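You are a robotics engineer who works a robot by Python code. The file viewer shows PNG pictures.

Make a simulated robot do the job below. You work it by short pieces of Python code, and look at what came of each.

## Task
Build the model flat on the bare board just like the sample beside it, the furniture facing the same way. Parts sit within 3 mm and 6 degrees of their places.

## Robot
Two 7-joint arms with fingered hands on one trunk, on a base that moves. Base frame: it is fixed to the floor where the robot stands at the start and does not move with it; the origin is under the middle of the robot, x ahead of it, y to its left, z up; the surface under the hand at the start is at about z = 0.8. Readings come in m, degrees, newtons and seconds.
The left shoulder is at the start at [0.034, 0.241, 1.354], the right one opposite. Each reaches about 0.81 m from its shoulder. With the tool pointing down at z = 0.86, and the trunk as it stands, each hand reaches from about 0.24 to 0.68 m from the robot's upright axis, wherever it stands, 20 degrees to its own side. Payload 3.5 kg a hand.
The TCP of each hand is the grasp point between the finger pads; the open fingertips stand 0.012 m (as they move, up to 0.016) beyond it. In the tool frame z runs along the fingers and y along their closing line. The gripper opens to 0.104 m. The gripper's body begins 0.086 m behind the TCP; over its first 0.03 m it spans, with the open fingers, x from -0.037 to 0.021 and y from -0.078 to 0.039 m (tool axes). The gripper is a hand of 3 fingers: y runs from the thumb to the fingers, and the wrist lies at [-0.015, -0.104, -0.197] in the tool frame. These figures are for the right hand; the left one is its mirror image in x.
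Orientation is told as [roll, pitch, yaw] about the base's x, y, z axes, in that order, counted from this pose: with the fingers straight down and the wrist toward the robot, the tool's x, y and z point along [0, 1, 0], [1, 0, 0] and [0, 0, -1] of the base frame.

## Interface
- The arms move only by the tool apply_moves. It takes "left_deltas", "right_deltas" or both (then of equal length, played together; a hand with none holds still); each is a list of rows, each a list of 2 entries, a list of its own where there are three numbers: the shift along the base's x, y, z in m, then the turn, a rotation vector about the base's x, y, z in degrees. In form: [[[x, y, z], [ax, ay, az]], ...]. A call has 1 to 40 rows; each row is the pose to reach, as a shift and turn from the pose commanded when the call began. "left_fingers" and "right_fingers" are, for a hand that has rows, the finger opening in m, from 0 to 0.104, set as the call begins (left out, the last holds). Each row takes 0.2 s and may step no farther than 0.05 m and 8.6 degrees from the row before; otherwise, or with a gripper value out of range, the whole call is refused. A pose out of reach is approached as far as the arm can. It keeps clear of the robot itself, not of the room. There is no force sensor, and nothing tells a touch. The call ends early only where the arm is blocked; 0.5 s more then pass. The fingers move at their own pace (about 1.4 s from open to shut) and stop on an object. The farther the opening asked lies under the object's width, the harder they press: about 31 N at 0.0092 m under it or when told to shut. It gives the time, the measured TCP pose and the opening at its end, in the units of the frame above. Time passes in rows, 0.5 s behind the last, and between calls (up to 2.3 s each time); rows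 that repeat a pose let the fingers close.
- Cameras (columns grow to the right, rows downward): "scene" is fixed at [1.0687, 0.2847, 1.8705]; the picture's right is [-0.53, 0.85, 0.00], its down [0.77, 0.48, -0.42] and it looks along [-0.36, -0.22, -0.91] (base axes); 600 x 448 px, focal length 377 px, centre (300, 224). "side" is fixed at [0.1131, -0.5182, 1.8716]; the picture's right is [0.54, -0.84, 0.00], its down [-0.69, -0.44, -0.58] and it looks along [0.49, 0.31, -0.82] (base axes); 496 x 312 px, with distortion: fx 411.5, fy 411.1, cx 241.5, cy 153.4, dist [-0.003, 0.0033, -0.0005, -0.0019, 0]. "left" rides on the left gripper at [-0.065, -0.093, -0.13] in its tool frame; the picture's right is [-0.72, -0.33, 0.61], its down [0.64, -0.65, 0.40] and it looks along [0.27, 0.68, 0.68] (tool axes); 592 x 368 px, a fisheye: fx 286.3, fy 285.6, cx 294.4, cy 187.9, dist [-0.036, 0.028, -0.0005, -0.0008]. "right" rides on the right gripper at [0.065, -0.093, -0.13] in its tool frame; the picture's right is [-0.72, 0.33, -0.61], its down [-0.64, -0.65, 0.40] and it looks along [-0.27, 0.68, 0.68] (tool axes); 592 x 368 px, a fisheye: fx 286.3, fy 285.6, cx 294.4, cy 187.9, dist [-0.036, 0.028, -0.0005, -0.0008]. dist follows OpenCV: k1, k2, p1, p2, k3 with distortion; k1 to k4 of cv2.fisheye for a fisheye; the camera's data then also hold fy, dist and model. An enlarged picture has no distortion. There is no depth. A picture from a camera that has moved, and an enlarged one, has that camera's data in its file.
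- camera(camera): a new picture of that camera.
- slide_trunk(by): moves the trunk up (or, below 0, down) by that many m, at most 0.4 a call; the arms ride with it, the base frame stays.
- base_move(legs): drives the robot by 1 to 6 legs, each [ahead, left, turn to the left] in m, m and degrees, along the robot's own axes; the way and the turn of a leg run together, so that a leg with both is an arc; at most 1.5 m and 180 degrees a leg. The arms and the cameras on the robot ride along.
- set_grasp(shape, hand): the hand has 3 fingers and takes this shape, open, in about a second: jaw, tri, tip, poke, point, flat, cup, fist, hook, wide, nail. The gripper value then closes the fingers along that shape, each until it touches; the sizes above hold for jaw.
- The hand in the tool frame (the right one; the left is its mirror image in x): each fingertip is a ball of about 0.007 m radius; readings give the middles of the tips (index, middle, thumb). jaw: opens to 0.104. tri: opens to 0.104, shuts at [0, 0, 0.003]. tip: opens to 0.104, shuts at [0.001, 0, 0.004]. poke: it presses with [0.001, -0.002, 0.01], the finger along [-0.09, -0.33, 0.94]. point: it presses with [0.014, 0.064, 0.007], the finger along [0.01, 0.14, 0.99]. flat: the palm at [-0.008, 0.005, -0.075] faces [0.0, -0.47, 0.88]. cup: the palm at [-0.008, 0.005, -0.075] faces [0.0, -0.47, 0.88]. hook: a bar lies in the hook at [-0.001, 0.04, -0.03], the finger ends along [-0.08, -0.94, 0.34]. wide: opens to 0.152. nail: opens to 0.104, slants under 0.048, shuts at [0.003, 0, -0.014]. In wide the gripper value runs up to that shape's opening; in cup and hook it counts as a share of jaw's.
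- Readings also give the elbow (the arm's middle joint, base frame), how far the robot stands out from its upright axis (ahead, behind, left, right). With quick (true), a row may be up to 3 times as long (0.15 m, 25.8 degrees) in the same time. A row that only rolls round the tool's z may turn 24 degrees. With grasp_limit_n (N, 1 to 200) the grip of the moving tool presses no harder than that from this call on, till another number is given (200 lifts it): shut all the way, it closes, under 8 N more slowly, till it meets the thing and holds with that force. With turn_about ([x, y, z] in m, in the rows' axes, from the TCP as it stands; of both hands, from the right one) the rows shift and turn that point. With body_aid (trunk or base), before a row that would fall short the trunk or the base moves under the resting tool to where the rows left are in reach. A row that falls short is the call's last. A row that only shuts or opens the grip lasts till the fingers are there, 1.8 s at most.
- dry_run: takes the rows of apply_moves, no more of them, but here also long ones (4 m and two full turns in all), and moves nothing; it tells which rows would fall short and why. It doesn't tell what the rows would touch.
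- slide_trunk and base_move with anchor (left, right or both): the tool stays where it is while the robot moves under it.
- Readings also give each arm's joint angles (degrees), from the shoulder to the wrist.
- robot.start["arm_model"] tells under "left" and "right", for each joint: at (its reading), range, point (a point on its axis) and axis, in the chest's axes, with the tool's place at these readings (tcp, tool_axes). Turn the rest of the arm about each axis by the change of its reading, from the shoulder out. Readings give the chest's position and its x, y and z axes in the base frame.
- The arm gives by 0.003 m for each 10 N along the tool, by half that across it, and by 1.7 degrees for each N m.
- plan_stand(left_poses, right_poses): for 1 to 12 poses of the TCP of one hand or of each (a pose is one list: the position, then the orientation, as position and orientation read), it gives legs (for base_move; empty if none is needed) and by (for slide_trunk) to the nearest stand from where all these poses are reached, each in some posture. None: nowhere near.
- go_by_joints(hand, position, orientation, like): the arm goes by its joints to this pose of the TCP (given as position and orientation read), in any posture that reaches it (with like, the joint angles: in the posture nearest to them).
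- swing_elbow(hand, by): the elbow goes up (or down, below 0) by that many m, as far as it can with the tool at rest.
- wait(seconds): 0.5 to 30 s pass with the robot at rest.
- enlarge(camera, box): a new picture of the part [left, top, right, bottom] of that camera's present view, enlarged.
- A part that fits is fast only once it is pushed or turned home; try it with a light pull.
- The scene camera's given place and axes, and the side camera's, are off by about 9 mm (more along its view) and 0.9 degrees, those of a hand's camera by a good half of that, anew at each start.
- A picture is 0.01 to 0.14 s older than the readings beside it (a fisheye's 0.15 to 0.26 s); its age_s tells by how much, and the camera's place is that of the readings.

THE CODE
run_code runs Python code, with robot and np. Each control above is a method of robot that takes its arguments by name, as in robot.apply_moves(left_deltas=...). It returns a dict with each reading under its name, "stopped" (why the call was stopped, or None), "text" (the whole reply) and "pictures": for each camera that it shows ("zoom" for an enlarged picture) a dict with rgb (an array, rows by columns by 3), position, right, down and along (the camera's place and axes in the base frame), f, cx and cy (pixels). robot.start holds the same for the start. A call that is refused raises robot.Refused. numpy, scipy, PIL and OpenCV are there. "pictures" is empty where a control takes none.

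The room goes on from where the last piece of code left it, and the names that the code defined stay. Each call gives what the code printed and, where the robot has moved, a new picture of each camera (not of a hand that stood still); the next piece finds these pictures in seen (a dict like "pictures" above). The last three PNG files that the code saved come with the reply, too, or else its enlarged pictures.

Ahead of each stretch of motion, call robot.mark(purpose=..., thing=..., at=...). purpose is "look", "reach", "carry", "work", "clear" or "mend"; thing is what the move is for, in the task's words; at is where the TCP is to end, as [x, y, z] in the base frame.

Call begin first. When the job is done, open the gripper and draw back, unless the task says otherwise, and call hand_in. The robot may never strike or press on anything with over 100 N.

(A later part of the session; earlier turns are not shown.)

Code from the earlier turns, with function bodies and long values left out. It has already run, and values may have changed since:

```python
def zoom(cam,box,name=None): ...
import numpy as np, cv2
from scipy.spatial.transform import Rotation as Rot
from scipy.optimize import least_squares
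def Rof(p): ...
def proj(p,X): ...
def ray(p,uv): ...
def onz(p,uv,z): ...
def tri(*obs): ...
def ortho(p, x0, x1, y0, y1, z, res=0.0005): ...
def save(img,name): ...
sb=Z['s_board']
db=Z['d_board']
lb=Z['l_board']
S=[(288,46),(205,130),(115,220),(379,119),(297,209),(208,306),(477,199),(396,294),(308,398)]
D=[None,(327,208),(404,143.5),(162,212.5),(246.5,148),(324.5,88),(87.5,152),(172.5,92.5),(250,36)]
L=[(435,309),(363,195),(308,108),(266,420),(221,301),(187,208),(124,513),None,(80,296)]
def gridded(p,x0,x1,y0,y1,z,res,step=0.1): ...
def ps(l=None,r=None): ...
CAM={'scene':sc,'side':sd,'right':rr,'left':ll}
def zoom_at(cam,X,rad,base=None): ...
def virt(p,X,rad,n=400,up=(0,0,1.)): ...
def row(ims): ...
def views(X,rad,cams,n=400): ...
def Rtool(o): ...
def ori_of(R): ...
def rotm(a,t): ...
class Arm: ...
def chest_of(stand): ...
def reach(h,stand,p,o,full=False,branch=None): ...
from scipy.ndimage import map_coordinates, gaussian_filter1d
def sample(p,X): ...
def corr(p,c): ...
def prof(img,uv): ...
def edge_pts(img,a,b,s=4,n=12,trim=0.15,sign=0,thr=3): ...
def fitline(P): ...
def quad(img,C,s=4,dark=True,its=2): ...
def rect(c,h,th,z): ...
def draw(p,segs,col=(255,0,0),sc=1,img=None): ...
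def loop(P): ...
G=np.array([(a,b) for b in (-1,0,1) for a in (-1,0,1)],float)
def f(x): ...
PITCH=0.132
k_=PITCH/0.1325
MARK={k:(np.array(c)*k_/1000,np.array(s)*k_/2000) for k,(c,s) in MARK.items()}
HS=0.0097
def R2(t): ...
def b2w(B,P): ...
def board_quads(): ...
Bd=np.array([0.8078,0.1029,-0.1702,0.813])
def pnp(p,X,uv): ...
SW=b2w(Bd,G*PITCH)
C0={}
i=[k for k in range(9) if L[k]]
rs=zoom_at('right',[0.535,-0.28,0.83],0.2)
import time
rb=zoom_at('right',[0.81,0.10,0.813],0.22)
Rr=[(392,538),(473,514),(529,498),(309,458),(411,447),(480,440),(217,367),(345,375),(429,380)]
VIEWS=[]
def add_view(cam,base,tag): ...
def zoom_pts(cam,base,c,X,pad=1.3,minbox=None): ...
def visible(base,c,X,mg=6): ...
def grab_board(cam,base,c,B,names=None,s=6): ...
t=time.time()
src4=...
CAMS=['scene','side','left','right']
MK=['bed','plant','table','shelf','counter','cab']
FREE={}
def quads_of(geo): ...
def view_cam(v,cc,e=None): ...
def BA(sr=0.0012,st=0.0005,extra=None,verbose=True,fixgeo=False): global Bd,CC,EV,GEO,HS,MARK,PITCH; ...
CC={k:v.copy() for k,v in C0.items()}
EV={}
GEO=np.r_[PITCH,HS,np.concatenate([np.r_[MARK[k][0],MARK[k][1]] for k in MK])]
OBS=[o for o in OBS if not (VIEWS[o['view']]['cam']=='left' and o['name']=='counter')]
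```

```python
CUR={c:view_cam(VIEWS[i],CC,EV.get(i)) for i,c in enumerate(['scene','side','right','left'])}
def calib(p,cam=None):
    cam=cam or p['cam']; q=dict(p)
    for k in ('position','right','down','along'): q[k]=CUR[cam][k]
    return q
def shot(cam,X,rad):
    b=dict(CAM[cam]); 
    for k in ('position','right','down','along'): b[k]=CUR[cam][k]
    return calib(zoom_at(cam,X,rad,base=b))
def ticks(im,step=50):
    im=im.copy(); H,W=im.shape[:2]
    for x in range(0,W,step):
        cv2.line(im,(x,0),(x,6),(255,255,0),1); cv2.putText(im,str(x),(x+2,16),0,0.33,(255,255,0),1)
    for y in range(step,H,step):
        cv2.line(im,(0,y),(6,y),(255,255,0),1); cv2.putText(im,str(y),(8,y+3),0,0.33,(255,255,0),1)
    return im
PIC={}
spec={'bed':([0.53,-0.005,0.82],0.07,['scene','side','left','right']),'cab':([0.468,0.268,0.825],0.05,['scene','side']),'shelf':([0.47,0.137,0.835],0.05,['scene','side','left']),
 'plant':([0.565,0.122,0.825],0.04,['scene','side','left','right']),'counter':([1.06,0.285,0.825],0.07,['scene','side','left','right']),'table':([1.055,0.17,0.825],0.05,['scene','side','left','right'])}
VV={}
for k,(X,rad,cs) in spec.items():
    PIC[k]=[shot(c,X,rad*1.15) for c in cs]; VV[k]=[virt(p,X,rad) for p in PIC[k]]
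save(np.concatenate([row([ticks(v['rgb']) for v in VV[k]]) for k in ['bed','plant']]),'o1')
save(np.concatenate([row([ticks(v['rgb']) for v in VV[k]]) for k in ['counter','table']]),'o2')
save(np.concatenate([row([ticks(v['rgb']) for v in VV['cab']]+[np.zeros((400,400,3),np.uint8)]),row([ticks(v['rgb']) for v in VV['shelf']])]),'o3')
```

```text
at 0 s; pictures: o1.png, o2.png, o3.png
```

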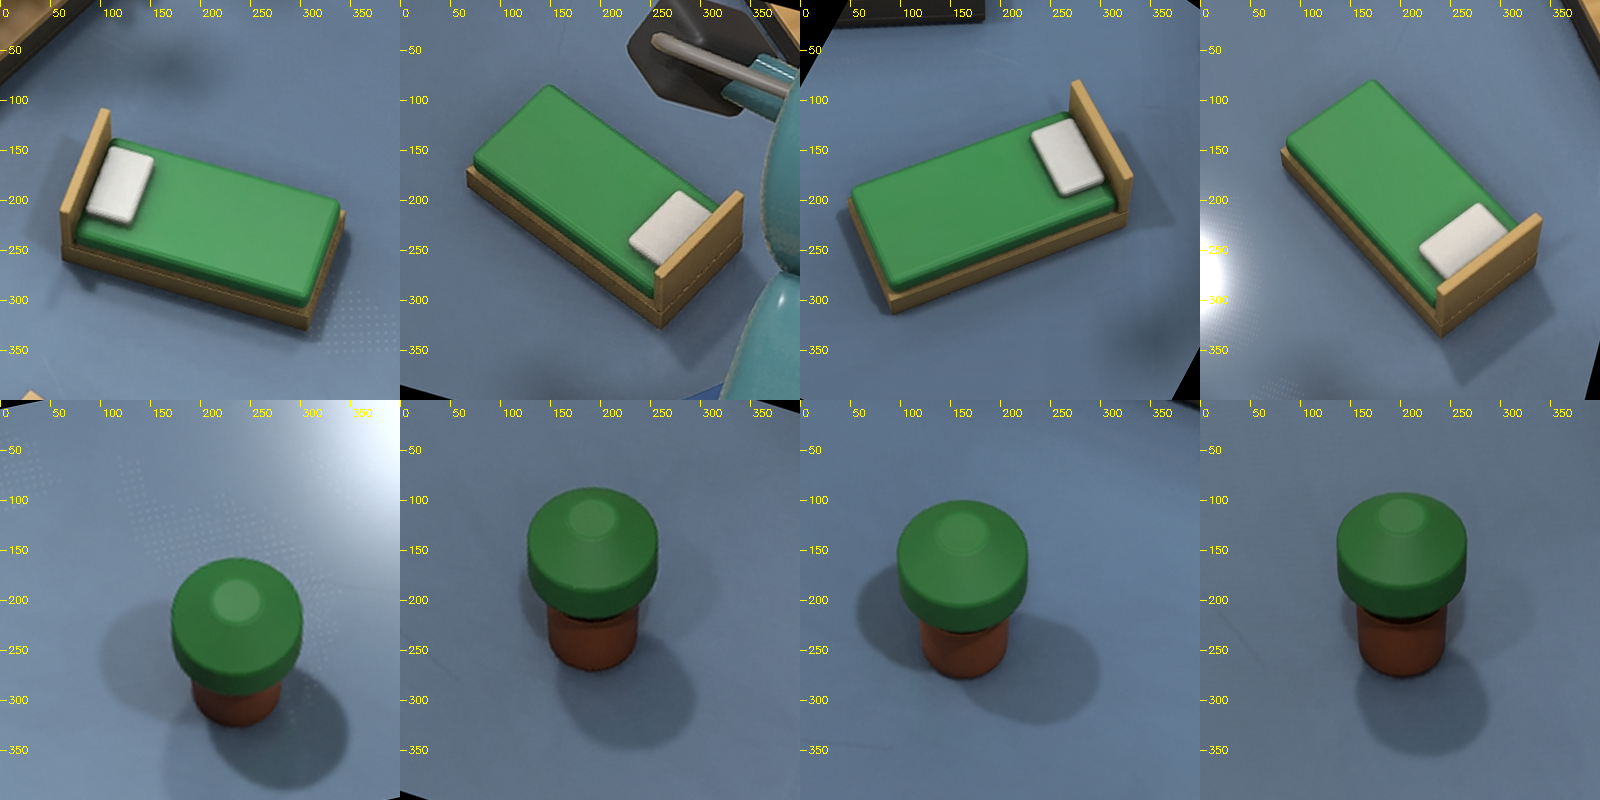

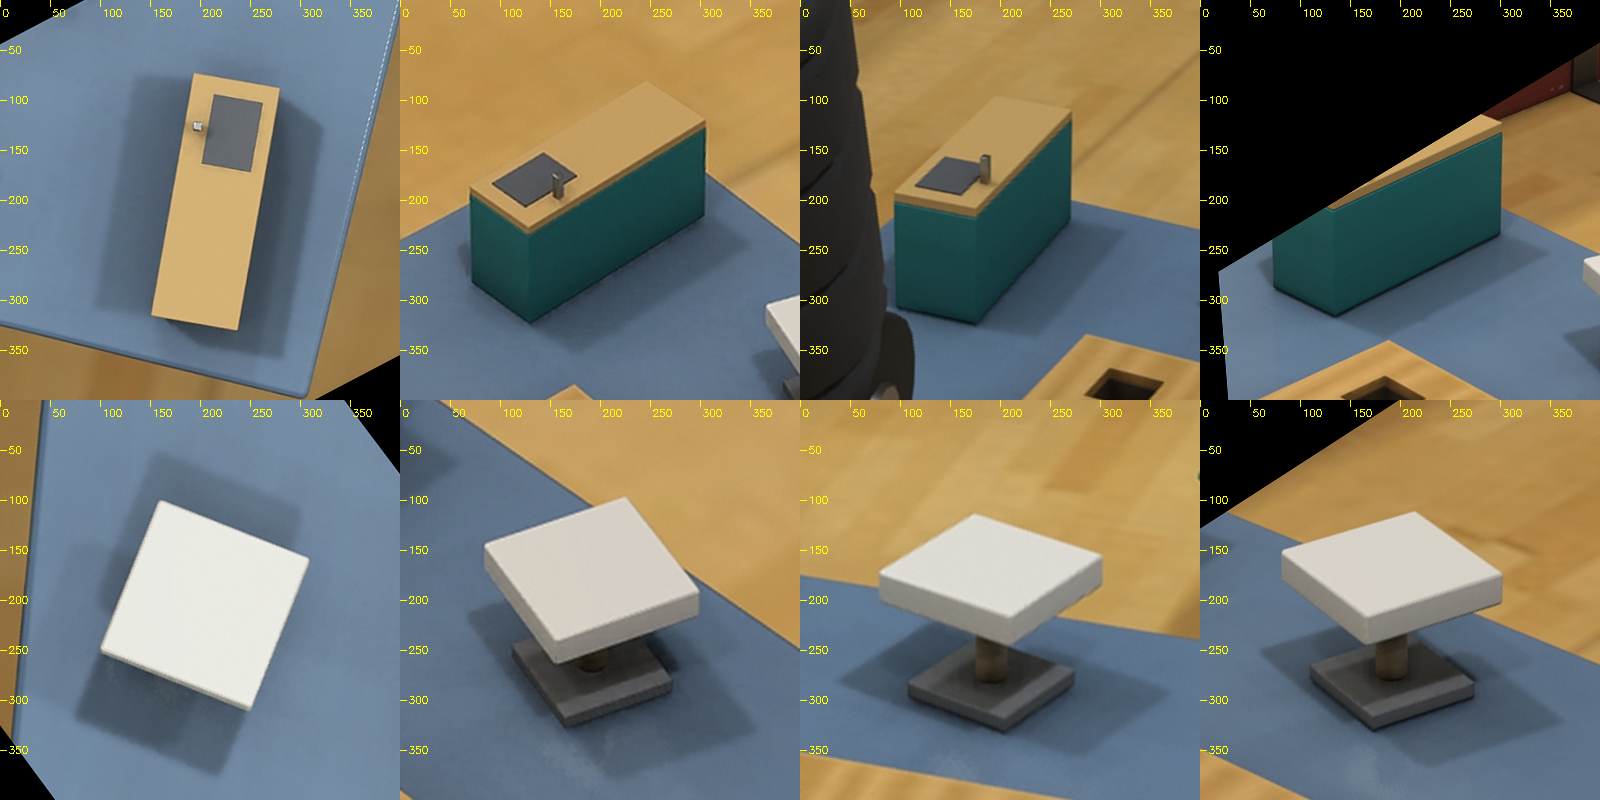

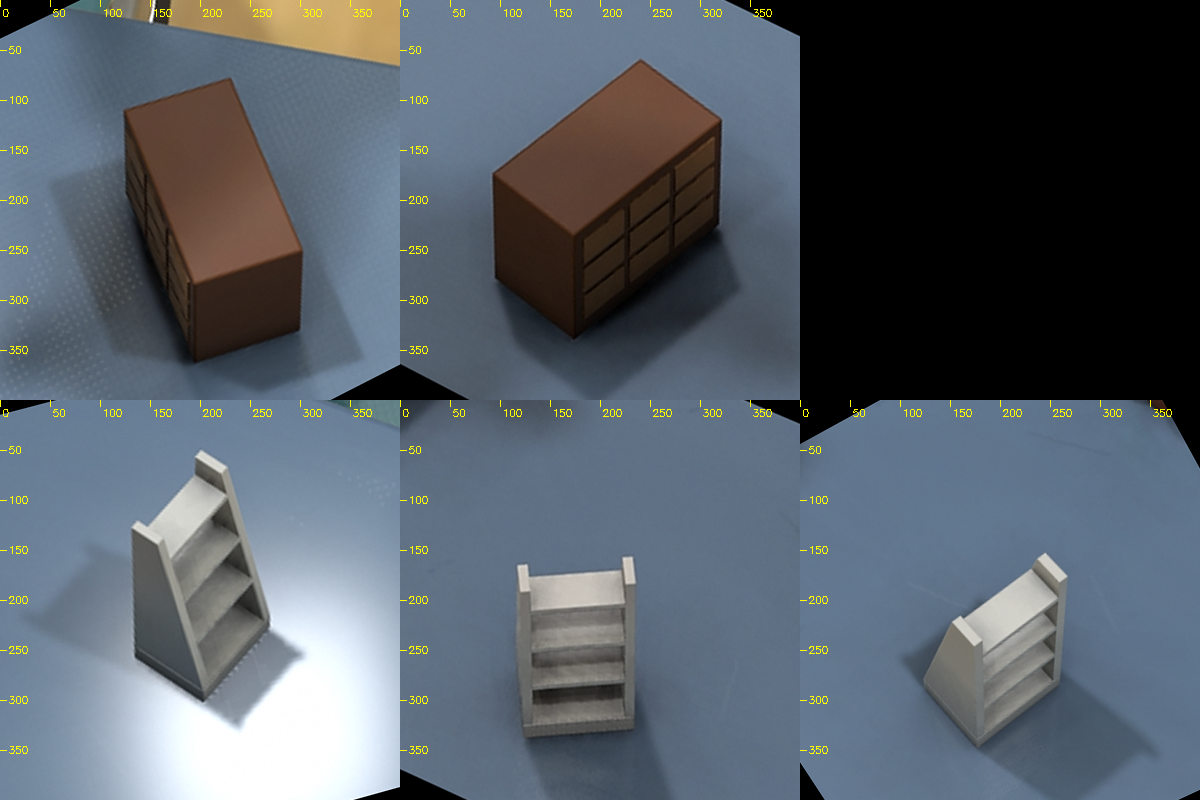

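```python
def T(k,*uvs):
    X,r=tri(*[(v,uv) for v,uv in zip(VV[k],uvs) if uv is not None]); print(k,X,(r*1000).round(1)); return X
print('bed')
T('bed',(62,260),(343,246),None,(338,262))
T('bed',None,(260,329),(326,225),(242,337))
T('bed',None,(67,184),(93,315),(82,166))
T('bed',(62,212),(343,196),(278,80),(342,218))
T('bed',(109,110),(261,279),(333,176),(243,297))
print('plant')
T('plant',(236,200),(193,119),(162,133),(201,116))
print('counter')
T('counter',(194,73),(128,228),(176,207),None)
T('counter',(279,88),(70,188),(95,194),None)
T('counter',(151,315),(306,121),(272,112),(301,123))
T('counter',None,(130,323),(176,324),(135,317))
print('table')
T('table',(160,100),(155,240),(211,217),(167,217))
T('table',(309,159),(85,146),(80,171),(82,150))
T('table',(101,250),(298,192),(302,155),(302,174))
T('table',None,(166,328),(204,332),(175,332))
print('cab')
T('cab',(124,110),(174,235)); T('cab',(231,78),(93,173)); T('cab',(302,249),(240,60)); T('cab',(195,283),(321,120)); T('cab',(194,362),(319,225))
print('shelf')
T('shelf',(195,456),(120,176),(162,216)) if False else None
T('shelf',(195,56),(118,176),(153,225)); T('shelf',(132,127),(235,168),(267,177)); T('shelf',(135,257),(233,328),(260,283)); T('shelf',(269,228),None,(124,283))
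```

```text
bed
bed [ 0.5652 -0.0419  0.8006] [0.5 0.4 0.6]
bed [ 0.5211 -0.0498  0.7999] [0.3 0.1 0.4]
bed [0.5046 0.0393 0.8001] [0.6 0.2 0.4]
bed [ 0.5641 -0.0412  0.8338] [0.5 0.3 0.2 0.2]
bed [ 0.5207 -0.0488  0.8332] [2.2 0.4 1.1 0.9]
plant
plant [0.5694 0.1309 0.8388] [0.  0.2 0.1 0.1]
counter
counter [1.0165 0.28   0.8438] [0.2 0.5 0.4]
counter [1.0199 0.3096 0.8429] [0.1 0.1 0.1]
counter [1.1006 0.2707 0.8432] [0.1 0.2 0.3 0.5]
counter [1.0171 0.2803 0.7991] [0.2 0.1 0.2]
table
table [1.048  0.1637 0.8249] [24.5 12.7  2.4 10.1]
table [1.0238 0.1815 0.8528] [16.5  4.9 13.   3.4]
table [1.0845 0.1614 0.8185] [18.5  5.7 13.9  4.4]
table [1.0351 0.1658 0.7984] [0.2 0.2 0.3]
cab
cab [0.4521 0.2485 0.8412] [0.1 0.1]
cab [0.442  0.2749 0.841 ] [0.1 0.1]
cab [0.4904 0.2935 0.8411] [0.1 0.1]
cab [0.5006 0.2675 0.8409] [0.3 0.3]
cab [0.5007 0.2672 0.7997] [0.3 0.3]
shelf
shelf [0.4463 0.1335 0.8657] [3.6 0.9 3.3]
shelf [0.4706 0.1203 0.8653] [0.6 1.8 1.8]
shelf [0.4704 0.1197 0.8001] [0.2 0.2 0.4]
shelf [0.454  0.1514 0.8007] [0.1 0.1]
at 0 s; pictures: none, as the robot has not moved
```

```python
src5=r'''
from scipy.spatial import ConvexHull
EDG=[(0,1),(1,2),(2,3),(3,0),(4,5),(5,6),(6,7),(7,4),(0,4),(1,5),(2,6),(3,7)]
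def box(x0,x1,y0,y1,z0,z1,top=None):
    t=top or (x0,x1,y0,y1)
    return np.array([[x1,y1,z0],[x0,y1,z0],[x0,y0,z0],[x1,y0,z0],[t[1],t[3],z1],[t[0],t[3],z1],[t[0],t[2],z1],[t[1],t[2],z1]])
def bedges(b,idx=range(12)): return [(b[EDG[i][0]],b[EDG[i][1]]) for i in idx]
def pose_R(ps): return Rot.from_rotvec([ps[3],ps[4],0]).as_matrix()@Rot.from_rotvec([0,0,ps[5]]).as_matrix()
def pose_of(t,R):
    z=R[:,2]; ax=np.cross([0,0,1.],z); s=np.linalg.norm(ax); rv=ax/s*np.arctan2(s,z[2]) if s>1e-12 else np.zeros(3)
    M=Rot.from_rotvec(rv).as_matrix().T@R
    return np.r_[t,rv[:2],np.arctan2(M[1,0],M[0,0])]
def xf(ps,P): return np.asarray(P)@pose_R(ps).T+ps[:3]
def hidden(cam,X,hulls,eps=0.00025):
    h=np.zeros(len(X),bool); d=X-cam
    for E in hulls:
        a=E[:,:3]@cam+E[:,3]+eps; b=d@E[:,:3].T
        with np.errstate(divide='ignore',invalid='ignore'): t=-a/b
        t0=np.where(b<0,t,-np.inf).max(1); t1=np.where(b>0,t,np.inf).min(1)
        h|=(t0<t1)&(t0<1)&(t1>0)
    return h
def hulls_of(solids): return [ConvexHull(s).equations for s in solids]
def search(p,X,Tn,s,thr=4):
    uv=proj(p,X); t=proj(p,X+1e-4*Tn)-uv; tl=np.linalg.norm(t,axis=1); t/=np.maximum(tl,1e-9)[:,None]; n=np.c_[-t[:,1],t[:,0]]
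    dist=np.linalg.norm(X-p['position'],axis=1); k=np.linalg.norm(proj(p,X+1e-4*np.cross(Tn,(X-p['position'])/dist[:,None]))-uv,axis=1)
    pxm=np.median(p['f']/((X-p['position'])@p['along'])); S=max(1.5,s*pxm)
    o=np.arange(-np.ceil(S)-3,np.ceil(S)+3.01,0.5)
    U=uv[:,None,None]+o[None,:,None,None]*n[:,None,None]+np.linspace(-2,2,5)[None,None,:,None]*t[:,None,None]
    P=prof(p['rgb'],U).mean(2); g=np.linalg.norm(gaussian_filter1d(P,1.6,axis=1,order=1)*2,axis=-1)
    pk=np.zeros_like(g,bool); pk[:,1:-1]=(g[:,1:-1]>=g[:,:-2])&(g[:,1:-1]>g[:,2:]); pk&=(np.abs(o)<=S)[None]
    sc=np.where(pk,np.sqrt(g)*np.exp(-0.5*(o/(0.8*S))**2),0); j=np.clip(np.argmax(sc,1),1,len(o)-2); i=np.arange(len(X))
    den=g[i,j-1]-2*g[i,j]+g[i,j+1]; off=o[j]+0.5*np.where(den<-1e-9,0.5*(g[i,j-1]-g[i,j+1])/np.minimum(den,-1e-9),0)
    H,W=p['rgb'].shape[:2]
    ok=(sc[i,j]>0)&(g[i,j]>thr)&(uv[:,0]>S+3)&(uv[:,0]<W-S-3)&(uv[:,1]>S+3)&(uv[:,1]<H-S-3)&(tl/1e-4>0.15*pxm)
    return uv+off[:,None]*n,n,ok,pxm
def fit_model(model,ps,dims,pics,free,fdims=(),sched=(0.003,0.0015,0.0008,0.0005),occ=(),step=0.002,prior=None,verbose=True,thr=4,mask=None):
    ps=np.array(ps,float); dims=dict(dims); free=list(free); fdims=list(fdims); ps0=ps.copy(); d0=dict(dims)
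    def un(x):
        q=ps.copy(); q[free]=x[:len(free)]; d=dict(dims); d.update(zip(fdims,x[len(free):])); return q,d
    for s in sched:
        solids,edges=model(dims); E=np.array(edges); hulls=hulls_of([xf(ps,b) for b in solids])+list(occ)
        ei=[];tt=[]
        for i,(a,b) in enumerate(E):
            Lg=np.linalg.norm(b-a); m=min(0.001,Lg*0.3); n=max(1,int(Lg/step)); ei+=[i]*n; tt+=list((m+(np.arange(n)+0.5)/n*(Lg-2*m))/Lg)
        ei=np.array(ei); tt=np.array(tt)[:,None]
        def pts(q,d):
            E=np.array(model(d)[1]) if fdims else E0
            return xf(q,E[ei,0]*(1-tt)+E[ei,1]*tt)
        E0=E; X=pts(ps,dims); Tn=(E[ei,1]-E[ei,0])@pose_R(ps).T; Tn/=np.linalg.norm(Tn,axis=1)[:,None]; M=[]
        for p in pics:
            vis=~hidden(p['position'],X,hulls)&((X-p['position'])@p['along']>0.02)
            if mask: vis&=mask(p,X)
            idx=np.where(vis)[0]
            if len(idx)==0: M.append((idx,np.zeros((0,2)),np.zeros((0,2)),1,0)); continue
            uv,n,ok,pxm=search(p,X[idx],Tn[idx],s,thr); M.append((idx[ok],uv[ok],n[ok],pxm,len(idx)))
        def res(x,split=False):
            q,d=un(x); X=pts(q,d); out=[((proj(p,X[m[0]])-m[1])*m[2]).sum(1)/m[3]*1000 for p,m in zip(pics,M)]
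            if split: return out
            pr=prior if prior is not None else np.array([.02,.02,.02,.3,.3,.3])
            return np.concatenate(out+[((q-ps0)/pr)[free]*0.15,np.array([(d[k]-d0[k])/0.005*0.15 for k in fdims])])
        r=least_squares(res,np.r_[ps[free],[dims[k] for k in fdims]],loss='cauchy',f_scale=max(0.12,s*1000/5),x_scale=1e-3)
        ps,dims=un(r.x)
    out=res(r.x,True)
    if verbose:
        sd_=np.sqrt(np.diag(np.linalg.pinv(r.jac.T@r.jac)))*0.3
        print('pose',ps[:3].round(4),np.degrees(ps[3:]).round(2),{k:round(float(dims[k]*1000),2) for k in fdims},'|',['%s %d/%d %.2f'%(p.get('cam'),(np.abs(o)<0.3).sum(),m[4],np.median(np.abs(o)) if len(o) else -1) for p,o,m in zip(pics,out,M)],'sd',(sd_[:len(free)]*np.array([1000]*3+[57.3]*3)[free]).round(2))
    return ps,dims
def overlay(model,ps,dims,p,X=None,rad=0.06,n=400,occ=(),extra=()):
    solids,edges=model(dims); hulls=hulls_of([xf(ps,b) for b in solids])+list(occ)
    if X is None: X=xf(ps,np.concatenate(solids).mean(0))
    v=virt(p,X,rad,n); im=v['rgb'].copy()
    P=np.concatenate([xf(ps,a+np.linspace(0,1,max(2,int(np.linalg.norm(b-a)/(rad/40))))[:,None]*(b-a)) for a,b in edges])
    for u in proj(v,P[~hidden(p['position'],P,hulls)]): cv2.circle(im,tuple(((u-0.5)*16).astype(int)),10,(255,0,255),-1,cv2.LINE_AA,4)
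    if len(extra): im=draw(v,extra,(0,255,255),img=im)
    return im
def m_box(d):
    b=box(-d['l']/2,d['l']/2,-d['w']/2,d['w']/2,0,d['h']); return [b],bedges(b)
def m_bed(d):   # headboard at +x
    l,w=d['l']/2,d['w']/2; a=box(-l,l,-w,w,0,d['h']); hb=box(l-d['t'],l,-w,w,0,d['H']); m=box(-l+.002,l-d['t'],-w+.002,w-.002,d['h'],0.017)
    return [a,hb,m],bedges(a,[0,1,2,3,4,5,6,9,10])+bedges(hb,[4,5,6,7,8,11])
def m_shelf(d):  # sloped front at +x
    l,w=d['l']/2,d['w']/2; a=box(-l,l,-w,w,0,d['h']); S=[a];E=bedges(a,[0,1,2,3])
    for y0,y1 in ((-w,-w+d['t']),(w-d['t'],w)):
        b=box(-l,l,y0,y1,d['h'],d['H'],top=(-l,-l+d['top'],y0,y1)); S.append(b); E+=bedges(b,range(4,12))
    S.append(box(-l+.001,l-.002,-w,w,d['h'],d['H']-.008,top=(-l+.001,-l+d['top'],-w,w)))
    return S,E
def m_table(d):
    a=box(-d['b']/2,d['b']/2,-d['b2']/2,d['b2']/2,0,d['h']); b=box(-d['l']/2,d['l']/2,-d['w']/2,d['w']/2,d['z'],d['H']); c=box(-.004,.004,-.004,.004,d['h'],d['z'])
    return [a,b,c],bedges(a)+bedges(b)
def circ(r,z,n=24):
    a=np.arange(n)*2*np.pi/n; return np.c_[r*np.cos(a),r*np.sin(a),np.full(n,z)]
def m_plant(d):
    c0=circ(d['r'],0);c1=circ(d['r'],d['h']);c2=circ(d['R'],d['z0']);c3=circ(d['R'],d['z1']);c4=circ(d['rt'],d['H'])
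    return [np.r_[c0,c1],np.r_[c2,c3,c4]],loop(c0)+loop(c2)+loop(c3)+loop(c4)
'''
open('fit.py','w').write(src5); exec(src5)
MOD={'bed':m_bed,'counter':m_box,'cab':m_box,'shelf':m_shelf,'table':m_table,'plant':m_plant}
DIM={'bed':dict(l=.090,w=.044,h=.010,t=.004,H=.034),'counter':dict(l=.085,w=.030,h=.044),'cab':dict(l=.052,w=.028,h=.041),
 'shelf':dict(l=.022,w=.028,h=.004,t=.003,H=.066,top=.008),'table':dict(b=.03,b2=.03,h=.004,l=.04,w=.04,z=.028,H=.035),'plant':dict(r=.009,h=.016,R=.013,z0=.023,z1=.031,rt=.005,H=.039)}
tc=onz(VV['table'][0],np.array([(160,100),(309,159),(250,311),(101,250.)]),0.835); print(tc)
POSE={'bed':[0.535,-0.0013,0.8,0,0,np.radians(-79.6)],'counter':[1.0603,0.290,0.8,0,0,np.radians(173.6)],'cab':[0.4713,0.271,0.8,0,0,np.radians(21.3)],
 'shelf':[0.4622,0.1355,0.8,0,0,np.radians(65)],'table':[*tc.mean(0)[:2],0.8,0,0,np.arctan2(*(tc[1]-tc[0])[1::-1])],'plant':[0.5694,0.1309,0.8,0,0,0]}
ims=[]
for k in MOD:
    print(k); fr=[0,1,2,5] if k!='plant' else [0,1]
    POSE[k],_=fit_model(MOD[k],POSE[k],DIM[k],PIC[k],[i for i in fr if i!=2],sched=(0.003,0.002))
    POSE[k],DIM[k]=fit_model(MOD[k],POSE[k],DIM[k],PIC[k],fr,DIM[k].keys(),sched=(0.002,0.0012,0.0008,0.0005))
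    ims.append([overlay(MOD[k],POSE[k],DIM[k],p,rad=spec[k][1]) for p in (PIC[k][1],PIC[k][-1] if k not in('cab','counter') else PIC[k][0])])
save(np.concatenate([row(ims[0]+ims[1]),row(ims[2]+ims[3]),row(ims[4]+ims[5])]),'o1')
```

```text
[[1.0627 0.1453 0.835 ]
 [1.0273 0.1634 0.835 ]
 [1.0453 0.1997 0.835 ]
 [1.0806 0.1813 0.835 ]]
bed
pose [ 0.5343 -0.0017  0.8   ] [  0.     0.   -79.56] {} | ['scene 90/210 0.36', 'side 112/201 0.26', 'left 98/210 0.34', 'right 120/200 0.27'] sd [0.02 0.03 0.05]
pose [ 0.5344 -0.0013  0.7988] [  0.    0.  -79.7] {'l': 90.51, 'w': 44.02, 'h': 11.28, 't': 3.66, 'H': 35.59} | ['scene 183/208 0.11', 'side 162/199 0.10', 'left 183/208 0.07', 'right 157/198 0.13'] sd [0.05 0.03 0.17 0.06]
counter
pose [1.0599 0.2902 0.8   ] [  0.     0.   173.65] {} | ['scene 99/152 0.10', 'side 183/237 0.12', 'left 159/237 0.08', 'right 74/237 0.24'] sd [0.04 0.02 0.04]
pose [1.06   0.2903 0.799 ] [  0.     0.   173.65] {'l': 84.89, 'w': 30.1, 'h': 44.95} | ['scene 99/150 0.03', 'side 223/237 0.09', 'left 215/237 0.04', 'right 123/237 0.14'] sd [0.05 0.03 0.07 0.05]
cab
pose [0.4712 0.2712 0.8   ] [ 0.   0.  21.2] {} | ['scene 116/180 0.17', 'side 107/180 0.12'] sd [0.05 0.03 0.09]
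pose [0.4713 0.2711 0.7996] [ 0.    0.   21.07] {'l': 52.42, 'w': 28.27, 'h': 41.77} | ['scene 160/180 0.08', 'side 161/180 0.05'] sd [0.04 0.04 0.15 0.11]
shelf
pose [0.4618 0.1354 0.8   ] [ 0.    0.   65.95] {} | ['scene 121/205 0.23', 'side 106/212 0.29', 'left 105/210 0.26'] sd [0.04 0.03 0.14]
pose [0.4617 0.1355 0.8003] [ 0.    0.   66.77] {'l': 22.46, 'w': 28.22, 'h': 4.88, 't': 2.47, 'H': 63.08, 'top': 8.13} | ['scene 193/195 0.06', 'side 157/200 0.09', 'left 168/204 0.03'] sd [0.04 0.05 0.18 0.14]
table
pose [1.054  0.1721 0.8   ] [  0.     0.   153.21] {} | ['scene 117/131 0.10', 'side 103/208 0.30', 'left 92/219 0.37', 'right 112/219 0.30'] sd [0.03 0.03 0.12]
pose [1.0541 0.1722 0.8004] [  0.     0.   153.14] {'b': 30.71, 'b2': 30.61, 'h': 3.19, 'l': 40.15, 'w': 40.25, 'z': 27.37, 'H': 35.15} | ['scene 111/131 0.03', 'side 196/205 0.06', 'left 205/216 0.10', 'right 201/216 0.13'] sd [0.04 0.04 0.09 0.13]
plant
pose [0.5695 0.1311 0.8   ] [0. 0. 0.] {} | ['scene 33/75 0.32', 'side 28/74 0.36', 'left 27/75 0.34', 'right 23/74 0.50'] sd [0.06 0.06]
pose [0.5694 0.1311 0.8   ] [0. 0. 0.] {'r': 9.25, 'h': 16.0, 'R': 13.08, 'z0': 22.91, 'z1': 32.33, 'rt': 4.61, 'H': 39.05} | ['scene 75/75 0.07', 'side 71/74 0.06', 'left 57/75 0.07', 'right 64/74 0.10'] sd [0.04 0.05]
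at 0 s; pictures: o1.png
```

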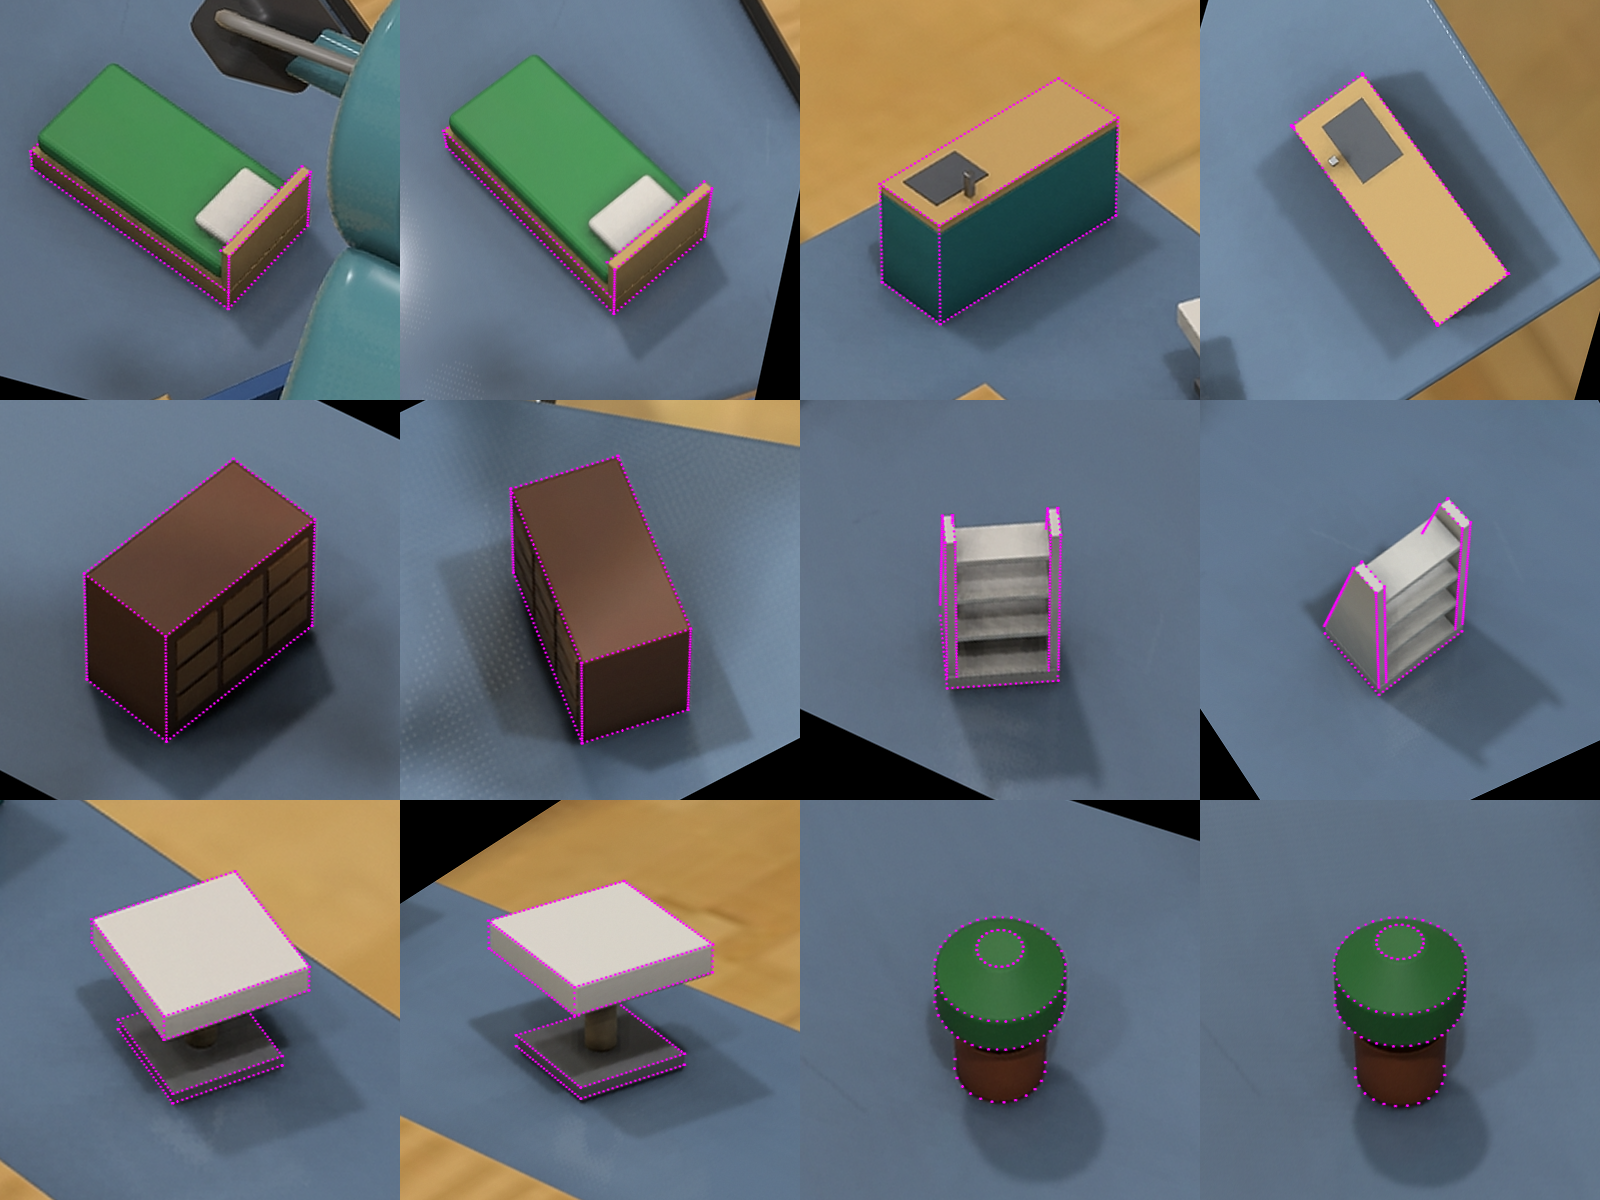

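```python
def vs(X,rad,cams,n=400):
    ps=[shot(c,X,rad*1.2) for c in cams]; return ps,[virt(p,X,rad,n) for p in ps]
pa,va=vs([0.953,-0.185,0.85],0.055,['scene','side','right','left'])
pb,vb=vs([0.415,-0.26,0.87],0.025,['scene','right','left'])
pc_,vc=vs([0.545,-0.285,0.86],0.045,['right'])
save(np.concatenate([row([ticks(v['rgb']) for v in va]),row([ticks(v['rgb']) for v in vb+vc])]),'o1')
pw,vw=vs([0.575,-0.555,0.85],0.08,['scene','side','left'],500)
save(row([ticks(v['rgb']) for v in vw]),'o2')
```

```text
at 0 s; pictures: o1.png, o2.png
```

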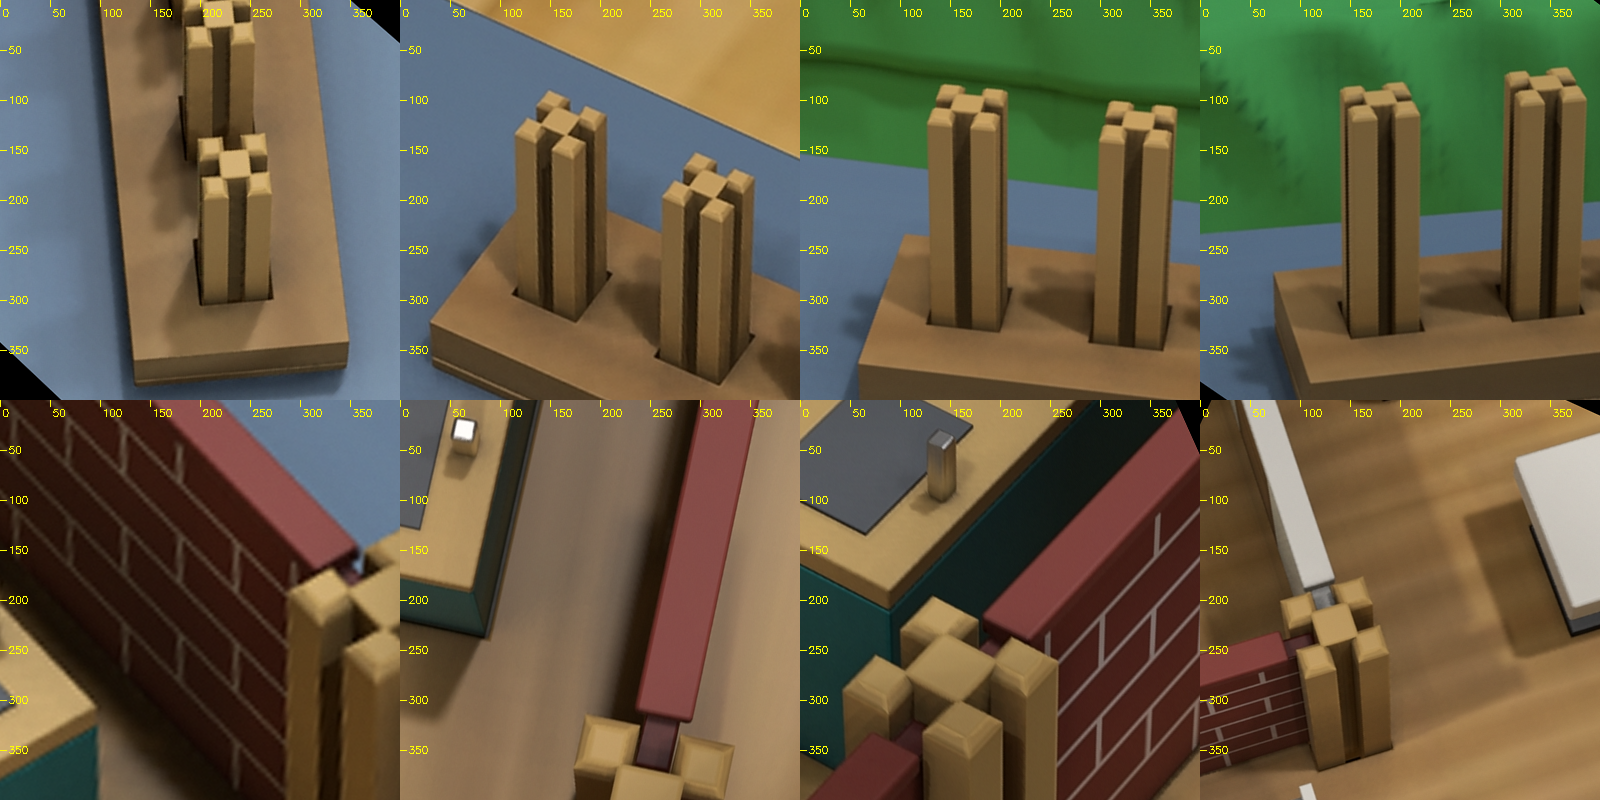

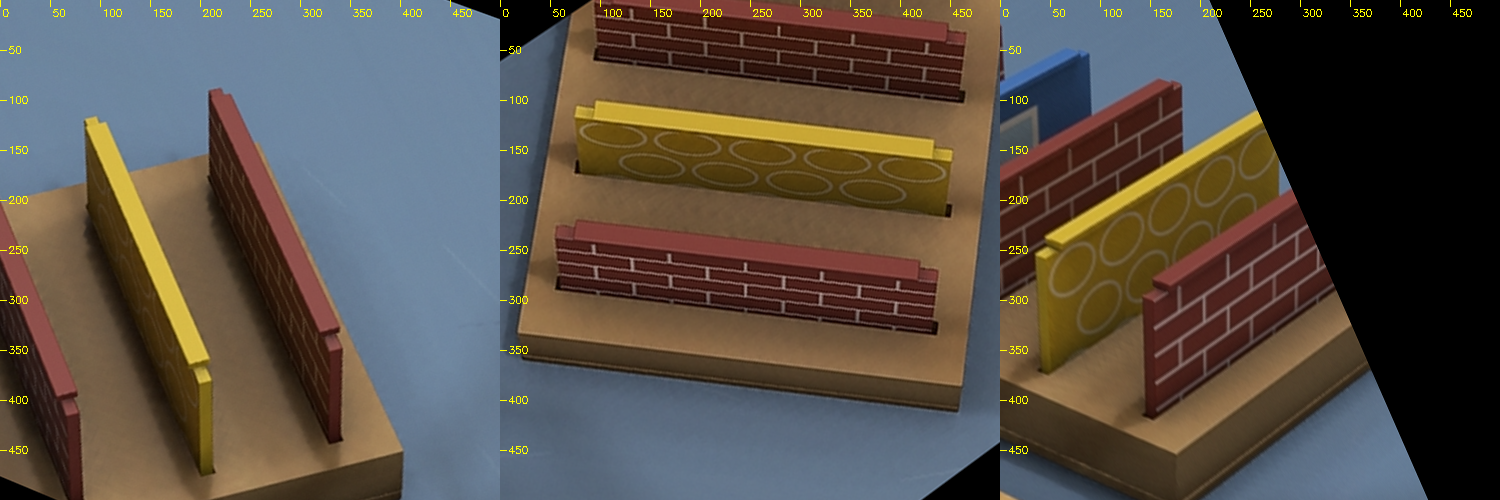

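```python
src6=r'''
def m_post(d):   # origin at the TOP centre
    w=d['w']/2; g=d['g']/2; c=d['c']; k=d['k']/2; L=d['L']; S=[];E=[]
    for sx in (1,-1):
        for sy in (1,-1):
            x0,x1=sorted((sx*g,sx*w)); y0,y1=sorted((sy*g,sy*w))
            b=box(x0,x1,y0,y1,-L,-c); t=box(x0,x1,y0,y1,-c,0,top=(x0+d['ci'],x1-d['ci'],y0+d['ci'],y1-d['ci']))
            S.append(np.r_[b,t[4:]]); E+=bedges(b,range(4,12))+bedges(t,range(4,8))+(bedges(b,range(4)) if d.get('foot') else [])
    b=box(-k,k,-k,k,-L,0); S.append(b); E+=bedges(b,range(4,8))
    return S,E
def m_wall(d):   # origin at the TOP centre, x along
    a=box(-d['l']/2,d['l']/2,-d['t']/2,d['t']/2,-d['L'],-d['hc']); b=box(-d['lc']/2,d['lc']/2,-d['tc']/2,d['tc']/2,-d['hc'],0)
    return [a,b],bedges(a,[4+1,4+3,8,9,10,11])+bedges(b,[4,5,6,7,8,9,10,11,1,3])+(bedges(a,range(4)) if d.get('foot') else [])
'''
open('mod.py','w').write(src6); exec(src6)
def TT(vv,*uvs):
    X,r=tri(*[(v,uv) for v,uv in zip(vv,uvs) if uv is not None]); print(X,(r*1000).round(1)); return X
p1=TT(va,(234,164),(160,123),(167,103),(180,98)); p2=TT(va,(219,13),(308,184),(339,120),(346,82))
TT(va,(135,360),None,None,None) if 0 else None
TT(va,(349,342),(31,322),(59,363),(109,383))
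TT(va,(273,298),(112,290),(127,324),(151,339))
TT(vb,None,(248,395),(153,270))
w1=TT(vw,(331,332),(76,229),(160,282)); w2=TT(vw,(198,361),(96,107),(53,238)); w3=TT(vw,(216,90),(420,266),None); TT(vw,(402,451),(18,332),(176,453))
```

```text
[ 0.9455 -0.1766  0.8862] [0.2 0.4 0.3 0.1]
[ 0.939  -0.2216  0.8866] [0.1 0.1 0.2 0. ]
[ 0.9195 -0.1476  0.8184] [0.4 0.2 0.3 0.3]
[ 0.937 -0.165  0.819] [0.3 1.  0.5 0.4]
[ 0.4105 -0.2339  0.8861] [0.4 0.4]
[ 0.5791 -0.4996  0.8663] [0.9 0.6 0.4]
[ 0.6209 -0.5089  0.8671] [0.6 0.6 0.3]
[ 0.5571 -0.6072  0.8686] [0.2 0.2]
[ 0.5643 -0.4784  0.8222] [0.2 0.1 0.3]
at 0 s; pictures: none, as the robot has not moved
```

```python
DP=dict(w=.018,g=.005,c=.002,ci=.0012,k=.0075,L=.066)
ps,DP=fit_model(m_post,[*p1,0,0,np.radians(-8)],DP,pa,[0,1,2,5],sched=(0.002,0.001))
ps,DP=fit_model(m_post,ps,DP,pa,range(6),['w','g','c','ci','k'],sched=(0.001,0.0006,0.0004))
ims=[overlay(m_post,ps,DP,p,rad=0.045) for p in pa]
RP=[]; 
for i in range(7):
    X=p1+(p2-p1)*i; X[2]=0.8862
    if i>1: X=RP[-1][:3]+(RP[-1][:3]-RP[0][:3])/(i-1)
    pics=[shot(c,X-[0,0,0.03],0.05) for c in (['scene','side','left']+(['right'] if i<3 else []))]
    occ=hulls_of([xf(np.r_[X+(p2-p1)*j,0,0,ps[5]],box(-.009,.009,-.009,.009,-.07,0)) for j in (-1,1) if 0<=i+j<7])
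    q,_=fit_model(m_post,[*X,0,0,ps[5]],DP,pics,[0,1,5],sched=(0.002,0.001),occ=occ,verbose=False)
    q,_=fit_model(m_post,q,DP,pics,range(6),sched=(0.001,0.0006,0.0004),occ=occ); RP.append(q)
DW=dict(l=.122,t=.004,lc=.111,tc=.0065,hc=.004,L=.044)
X=(w1+w3)/2; th=np.arctan2(*(w1-w3)[1::-1]); print(np.degrees(th))
ps,_=fit_model(m_wall,[*X,0,0,th],DW,pw,[0,1,2,5],sched=(0.002,0.001))
ps,DW=fit_model(m_wall,ps,DW,pw,range(6),['l','t','lc','tc','hc'],sched=(0.0015,0.001,0.0006,0.0004),step=0.001)
save(np.concatenate([row(ims),row([overlay(m_wall,ps,DW,p,rad=0.07) for p in pw]+[overlay(m_wall,ps,DW,pw[2],X=w1,rad=0.02)])]),'o1')
RW0=ps
```

```text
pose [ 0.9456 -0.1766  0.8868] [ 0.    0.   -8.06] {} | ['scene 242/329 0.13', 'side 261/310 0.12', 'right 263/301 0.16', 'left 230/300 0.17'] sd [0.03 0.02 0.06 0.14]
pose [ 0.9457 -0.1765  0.8864] [-0.03 -0.02 -7.97] {'w': 18.21, 'g': 4.81, 'c': 1.38, 'ci': 0.94, 'k': 8.1} | ['scene 271/333 0.09', 'side 295/321 0.10', 'right 282/308 0.10', 'left 246/303 0.04'] sd [0.04 0.03 0.07 0.05 0.07 0.13]
pose [ 0.9456 -0.1765  0.8864] [-0.04  0.02 -7.87] {} | ['scene 286/331 0.06', 'side 298/321 0.08', 'left 243/303 0.05', 'right 286/308 0.12'] sd [0.04 0.03 0.06 0.05 0.07 0.12]
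pose [ 0.9392 -0.2215  0.8864] [-0.01  0.03 -7.86] {} | ['scene 260/320 0.07', 'side 315/321 0.05', 'left 277/303 0.05', 'right 227/308 0.18'] sd [0.04 0.03 0.06 0.05 0.07 0.12]
pose [ 0.9329 -0.2665  0.8864] [-0.01  0.03 -7.88] {} | ['scene 246/311 0.09', 'side 313/321 0.05', 'left 272/303 0.06', 'right 314/345 0.16'] sd [0.04 0.03 0.06 0.05 0.08 0.13]
pose [ 0.9265 -0.3114  0.8863] [-0.05  0.1  -7.92] {} | ['scene 239/304 0.10', 'side 307/323 0.04', 'left 276/303 0.06'] sd [0.04 0.04 0.07 0.05 0.08 0.16]
pose [ 0.9202 -0.3565  0.8863] [-0.06 -0.04 -7.86] {} | ['scene 249/298 0.12', 'side 304/323 0.04', 'left 246/303 0.07'] sd [0.04 0.04 0.08 0.06 0.09 0.15]
pose [ 0.9138 -0.4014  0.8864] [-0.03  0.14 -7.84] {} | ['scene 245/294 0.13', 'side 307/323 0.03', 'left 181/296 0.06'] sd [0.05 0.04 0.12 0.06 0.09 0.16]
Traceback (most recent call last):
  File "code22", line 10, in <module>
    pics=[shot(c,X-[0,0,0.03],0.05) for c in (['scene','side','left']+(['right'] if i<3 else []))]
          ~~~~^^^^^^^^^^^^^^^^^^^^^
  File "code17", line 10, in shot
    return calib(zoom_at(cam,X,rad,base=b))
                 ~~~~~~~^^^^^^^^^^^^^^^^^^
  File "code11", line 10, in zoom_at
    p=robot.enlarge(camera=cam,box=box)['pictures']['zoom']; p['cam']=cam; p['box']=box
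      ~~~~~~~~~~~~~^^^^^^^^^^^^^^^^^^^^
Refused: -4 is not a number from 0 to 368
at 0 s; pictures: 166_zoom.png, 167_zoom.png, 168_zoom.png
```

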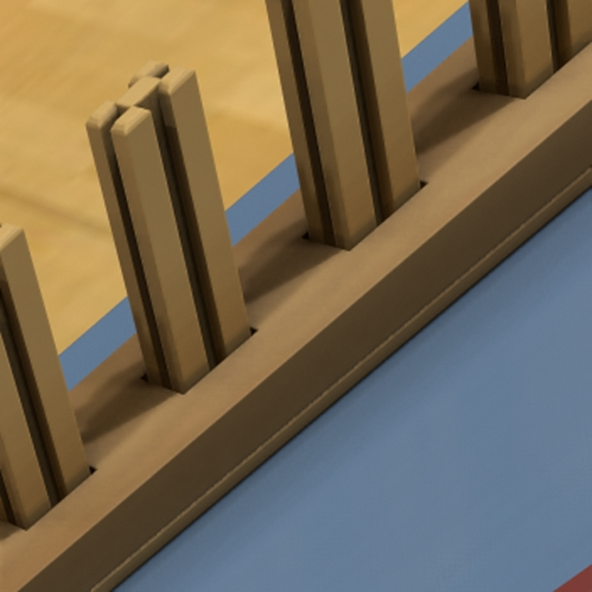

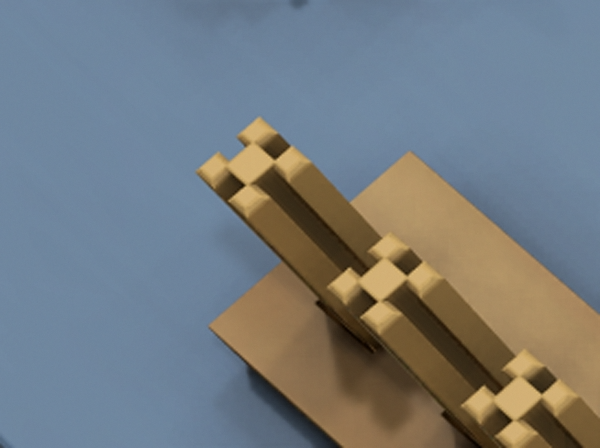

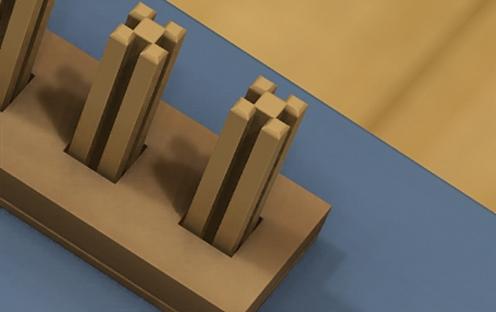

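```python
X=RP[-1][:3]+(RP[-1][:3]-RP[0][:3])/5
pics=[shot(c,X-[0,0,0.03],0.05) for c in ['scene','side']]
q,_=fit_model(m_post,[*X,0,0,RP[0][5]],DP,pics,[0,1,2,5],sched=(0.001,0.0006,0.0004)); RP.append(q)
DW=dict(l=.122,t=.004,lc=.111,tc=.0065,hc=.004,L=.044)
X=(w1+w3)/2; th=np.arctan2(*(w1-w3)[1::-1]); print(np.degrees(th))
ps,_=fit_model(m_wall,[*X,0,0,th],DW,pw,[0,1,2,5],sched=(0.002,0.001))
ps,DW=fit_model(m_wall,ps,DW,pw,range(6),['l','t','lc','tc','hc'],sched=(0.0015,0.001,0.0006,0.0004),step=0.001)
save(np.concatenate([row(ims),row([overlay(m_wall,ps,DW,p,rad=0.07) for p in pw]+[overlay(m_wall,ps,DW,pw[2],X=w1,rad=0.02)])]),'o1')
RW=[ps]; st=w2-w1; st[2]=0
for i in range(1,7):
    X=RW[-1][:3]+(st if i==1 else (RW[-1][:3]-RW[0][:3])/(i-1))
    pics=[shot(c,X-[0,0,0.02],0.08) for c in ['scene','side','left']]
    occ=hulls_of([xf(RW[-1],b) for b in m_wall(DW)[0]])
    q,_=fit_model(m_wall,[*X,0,0,ps[5]],DW,pics,[0,1,5],sched=(0.002,0.001),occ=occ,verbose=False,step=0.001)
    q,_=fit_model(m_wall,q,DW,pics,range(6),sched=(0.001,0.0006,0.0004),occ=occ,step=0.001); RW.append(q)
```

```text
pose [ 0.9075 -0.4464  0.8863] [ 0.    0.   -7.72] {} | ['scene 269/327 0.17', 'side 309/323 0.04'] sd [0.04 0.03 0.1  0.17]
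78.45945373248556
pose [ 0.5676 -0.553   0.867 ] [ 0.    0.   78.11] {} | ['scene 167/186 0.14', 'side 124/188 0.12', 'left 67/186 0.24'] sd [0.03 0.04 0.08 0.03]
pose [ 0.5676 -0.5529  0.8671] [-0.12  0.06 78.11] {'l': 121.82, 't': 4.08, 'lc': 109.06, 'tc': 6.81, 'hc': 2.88} | ['scene 358/373 0.03', 'side 277/376 0.12', 'left 206/373 0.14'] sd [0.02 0.04 0.05 0.07 0.09 0.03]
pose [ 0.6092 -0.5618  0.867 ] [ 0.04  0.08 78.05] {} | ['scene 362/374 0.03', 'side 371/376 0.04', 'left 240/364 0.19'] sd [0.02 0.03 0.03 0.05 0.08 0.02]
pose [ 0.6506 -0.5705  0.8669] [ 0.01 -0.09 78.08] {} | ['scene 366/374 0.04', 'side 340/377 0.15', 'left 316/361 0.11'] sd [0.02 0.04 0.04 0.05 0.08 0.02]
pose [ 0.6922 -0.5794  0.867 ] [ 0.04  0.13 78.05] {} | ['scene 364/375 0.05', 'side 371/377 0.06', 'left 234/358 0.13'] sd [0.02 0.04 0.04 0.06 0.08 0.02]
Traceback (most recent call last):
  File "code23", line 13, in <module>
    pics=[shot(c,X-[0,0,0.02],0.08) for c in ['scene','side','left']]
          ~~~~^^^^^^^^^^^^^^^^^^^^^
  File "code17", line 10, in shot
    return calib(zoom_at(cam,X,rad,base=b))
                 ~~~~~~~^^^^^^^^^^^^^^^^^^
  File "code11", line 10, in zoom_at
    p=robot.enlarge(camera=cam,box=box)['pictures']['zoom']; p['cam']=cam; p['box']=box
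      ~~~~~~~~~~~~~^^^^^^^^^^^^^^^^^^^^
Refused: the box must be [left, top, right, bottom]
at 0 s; pictures: o1.png
```

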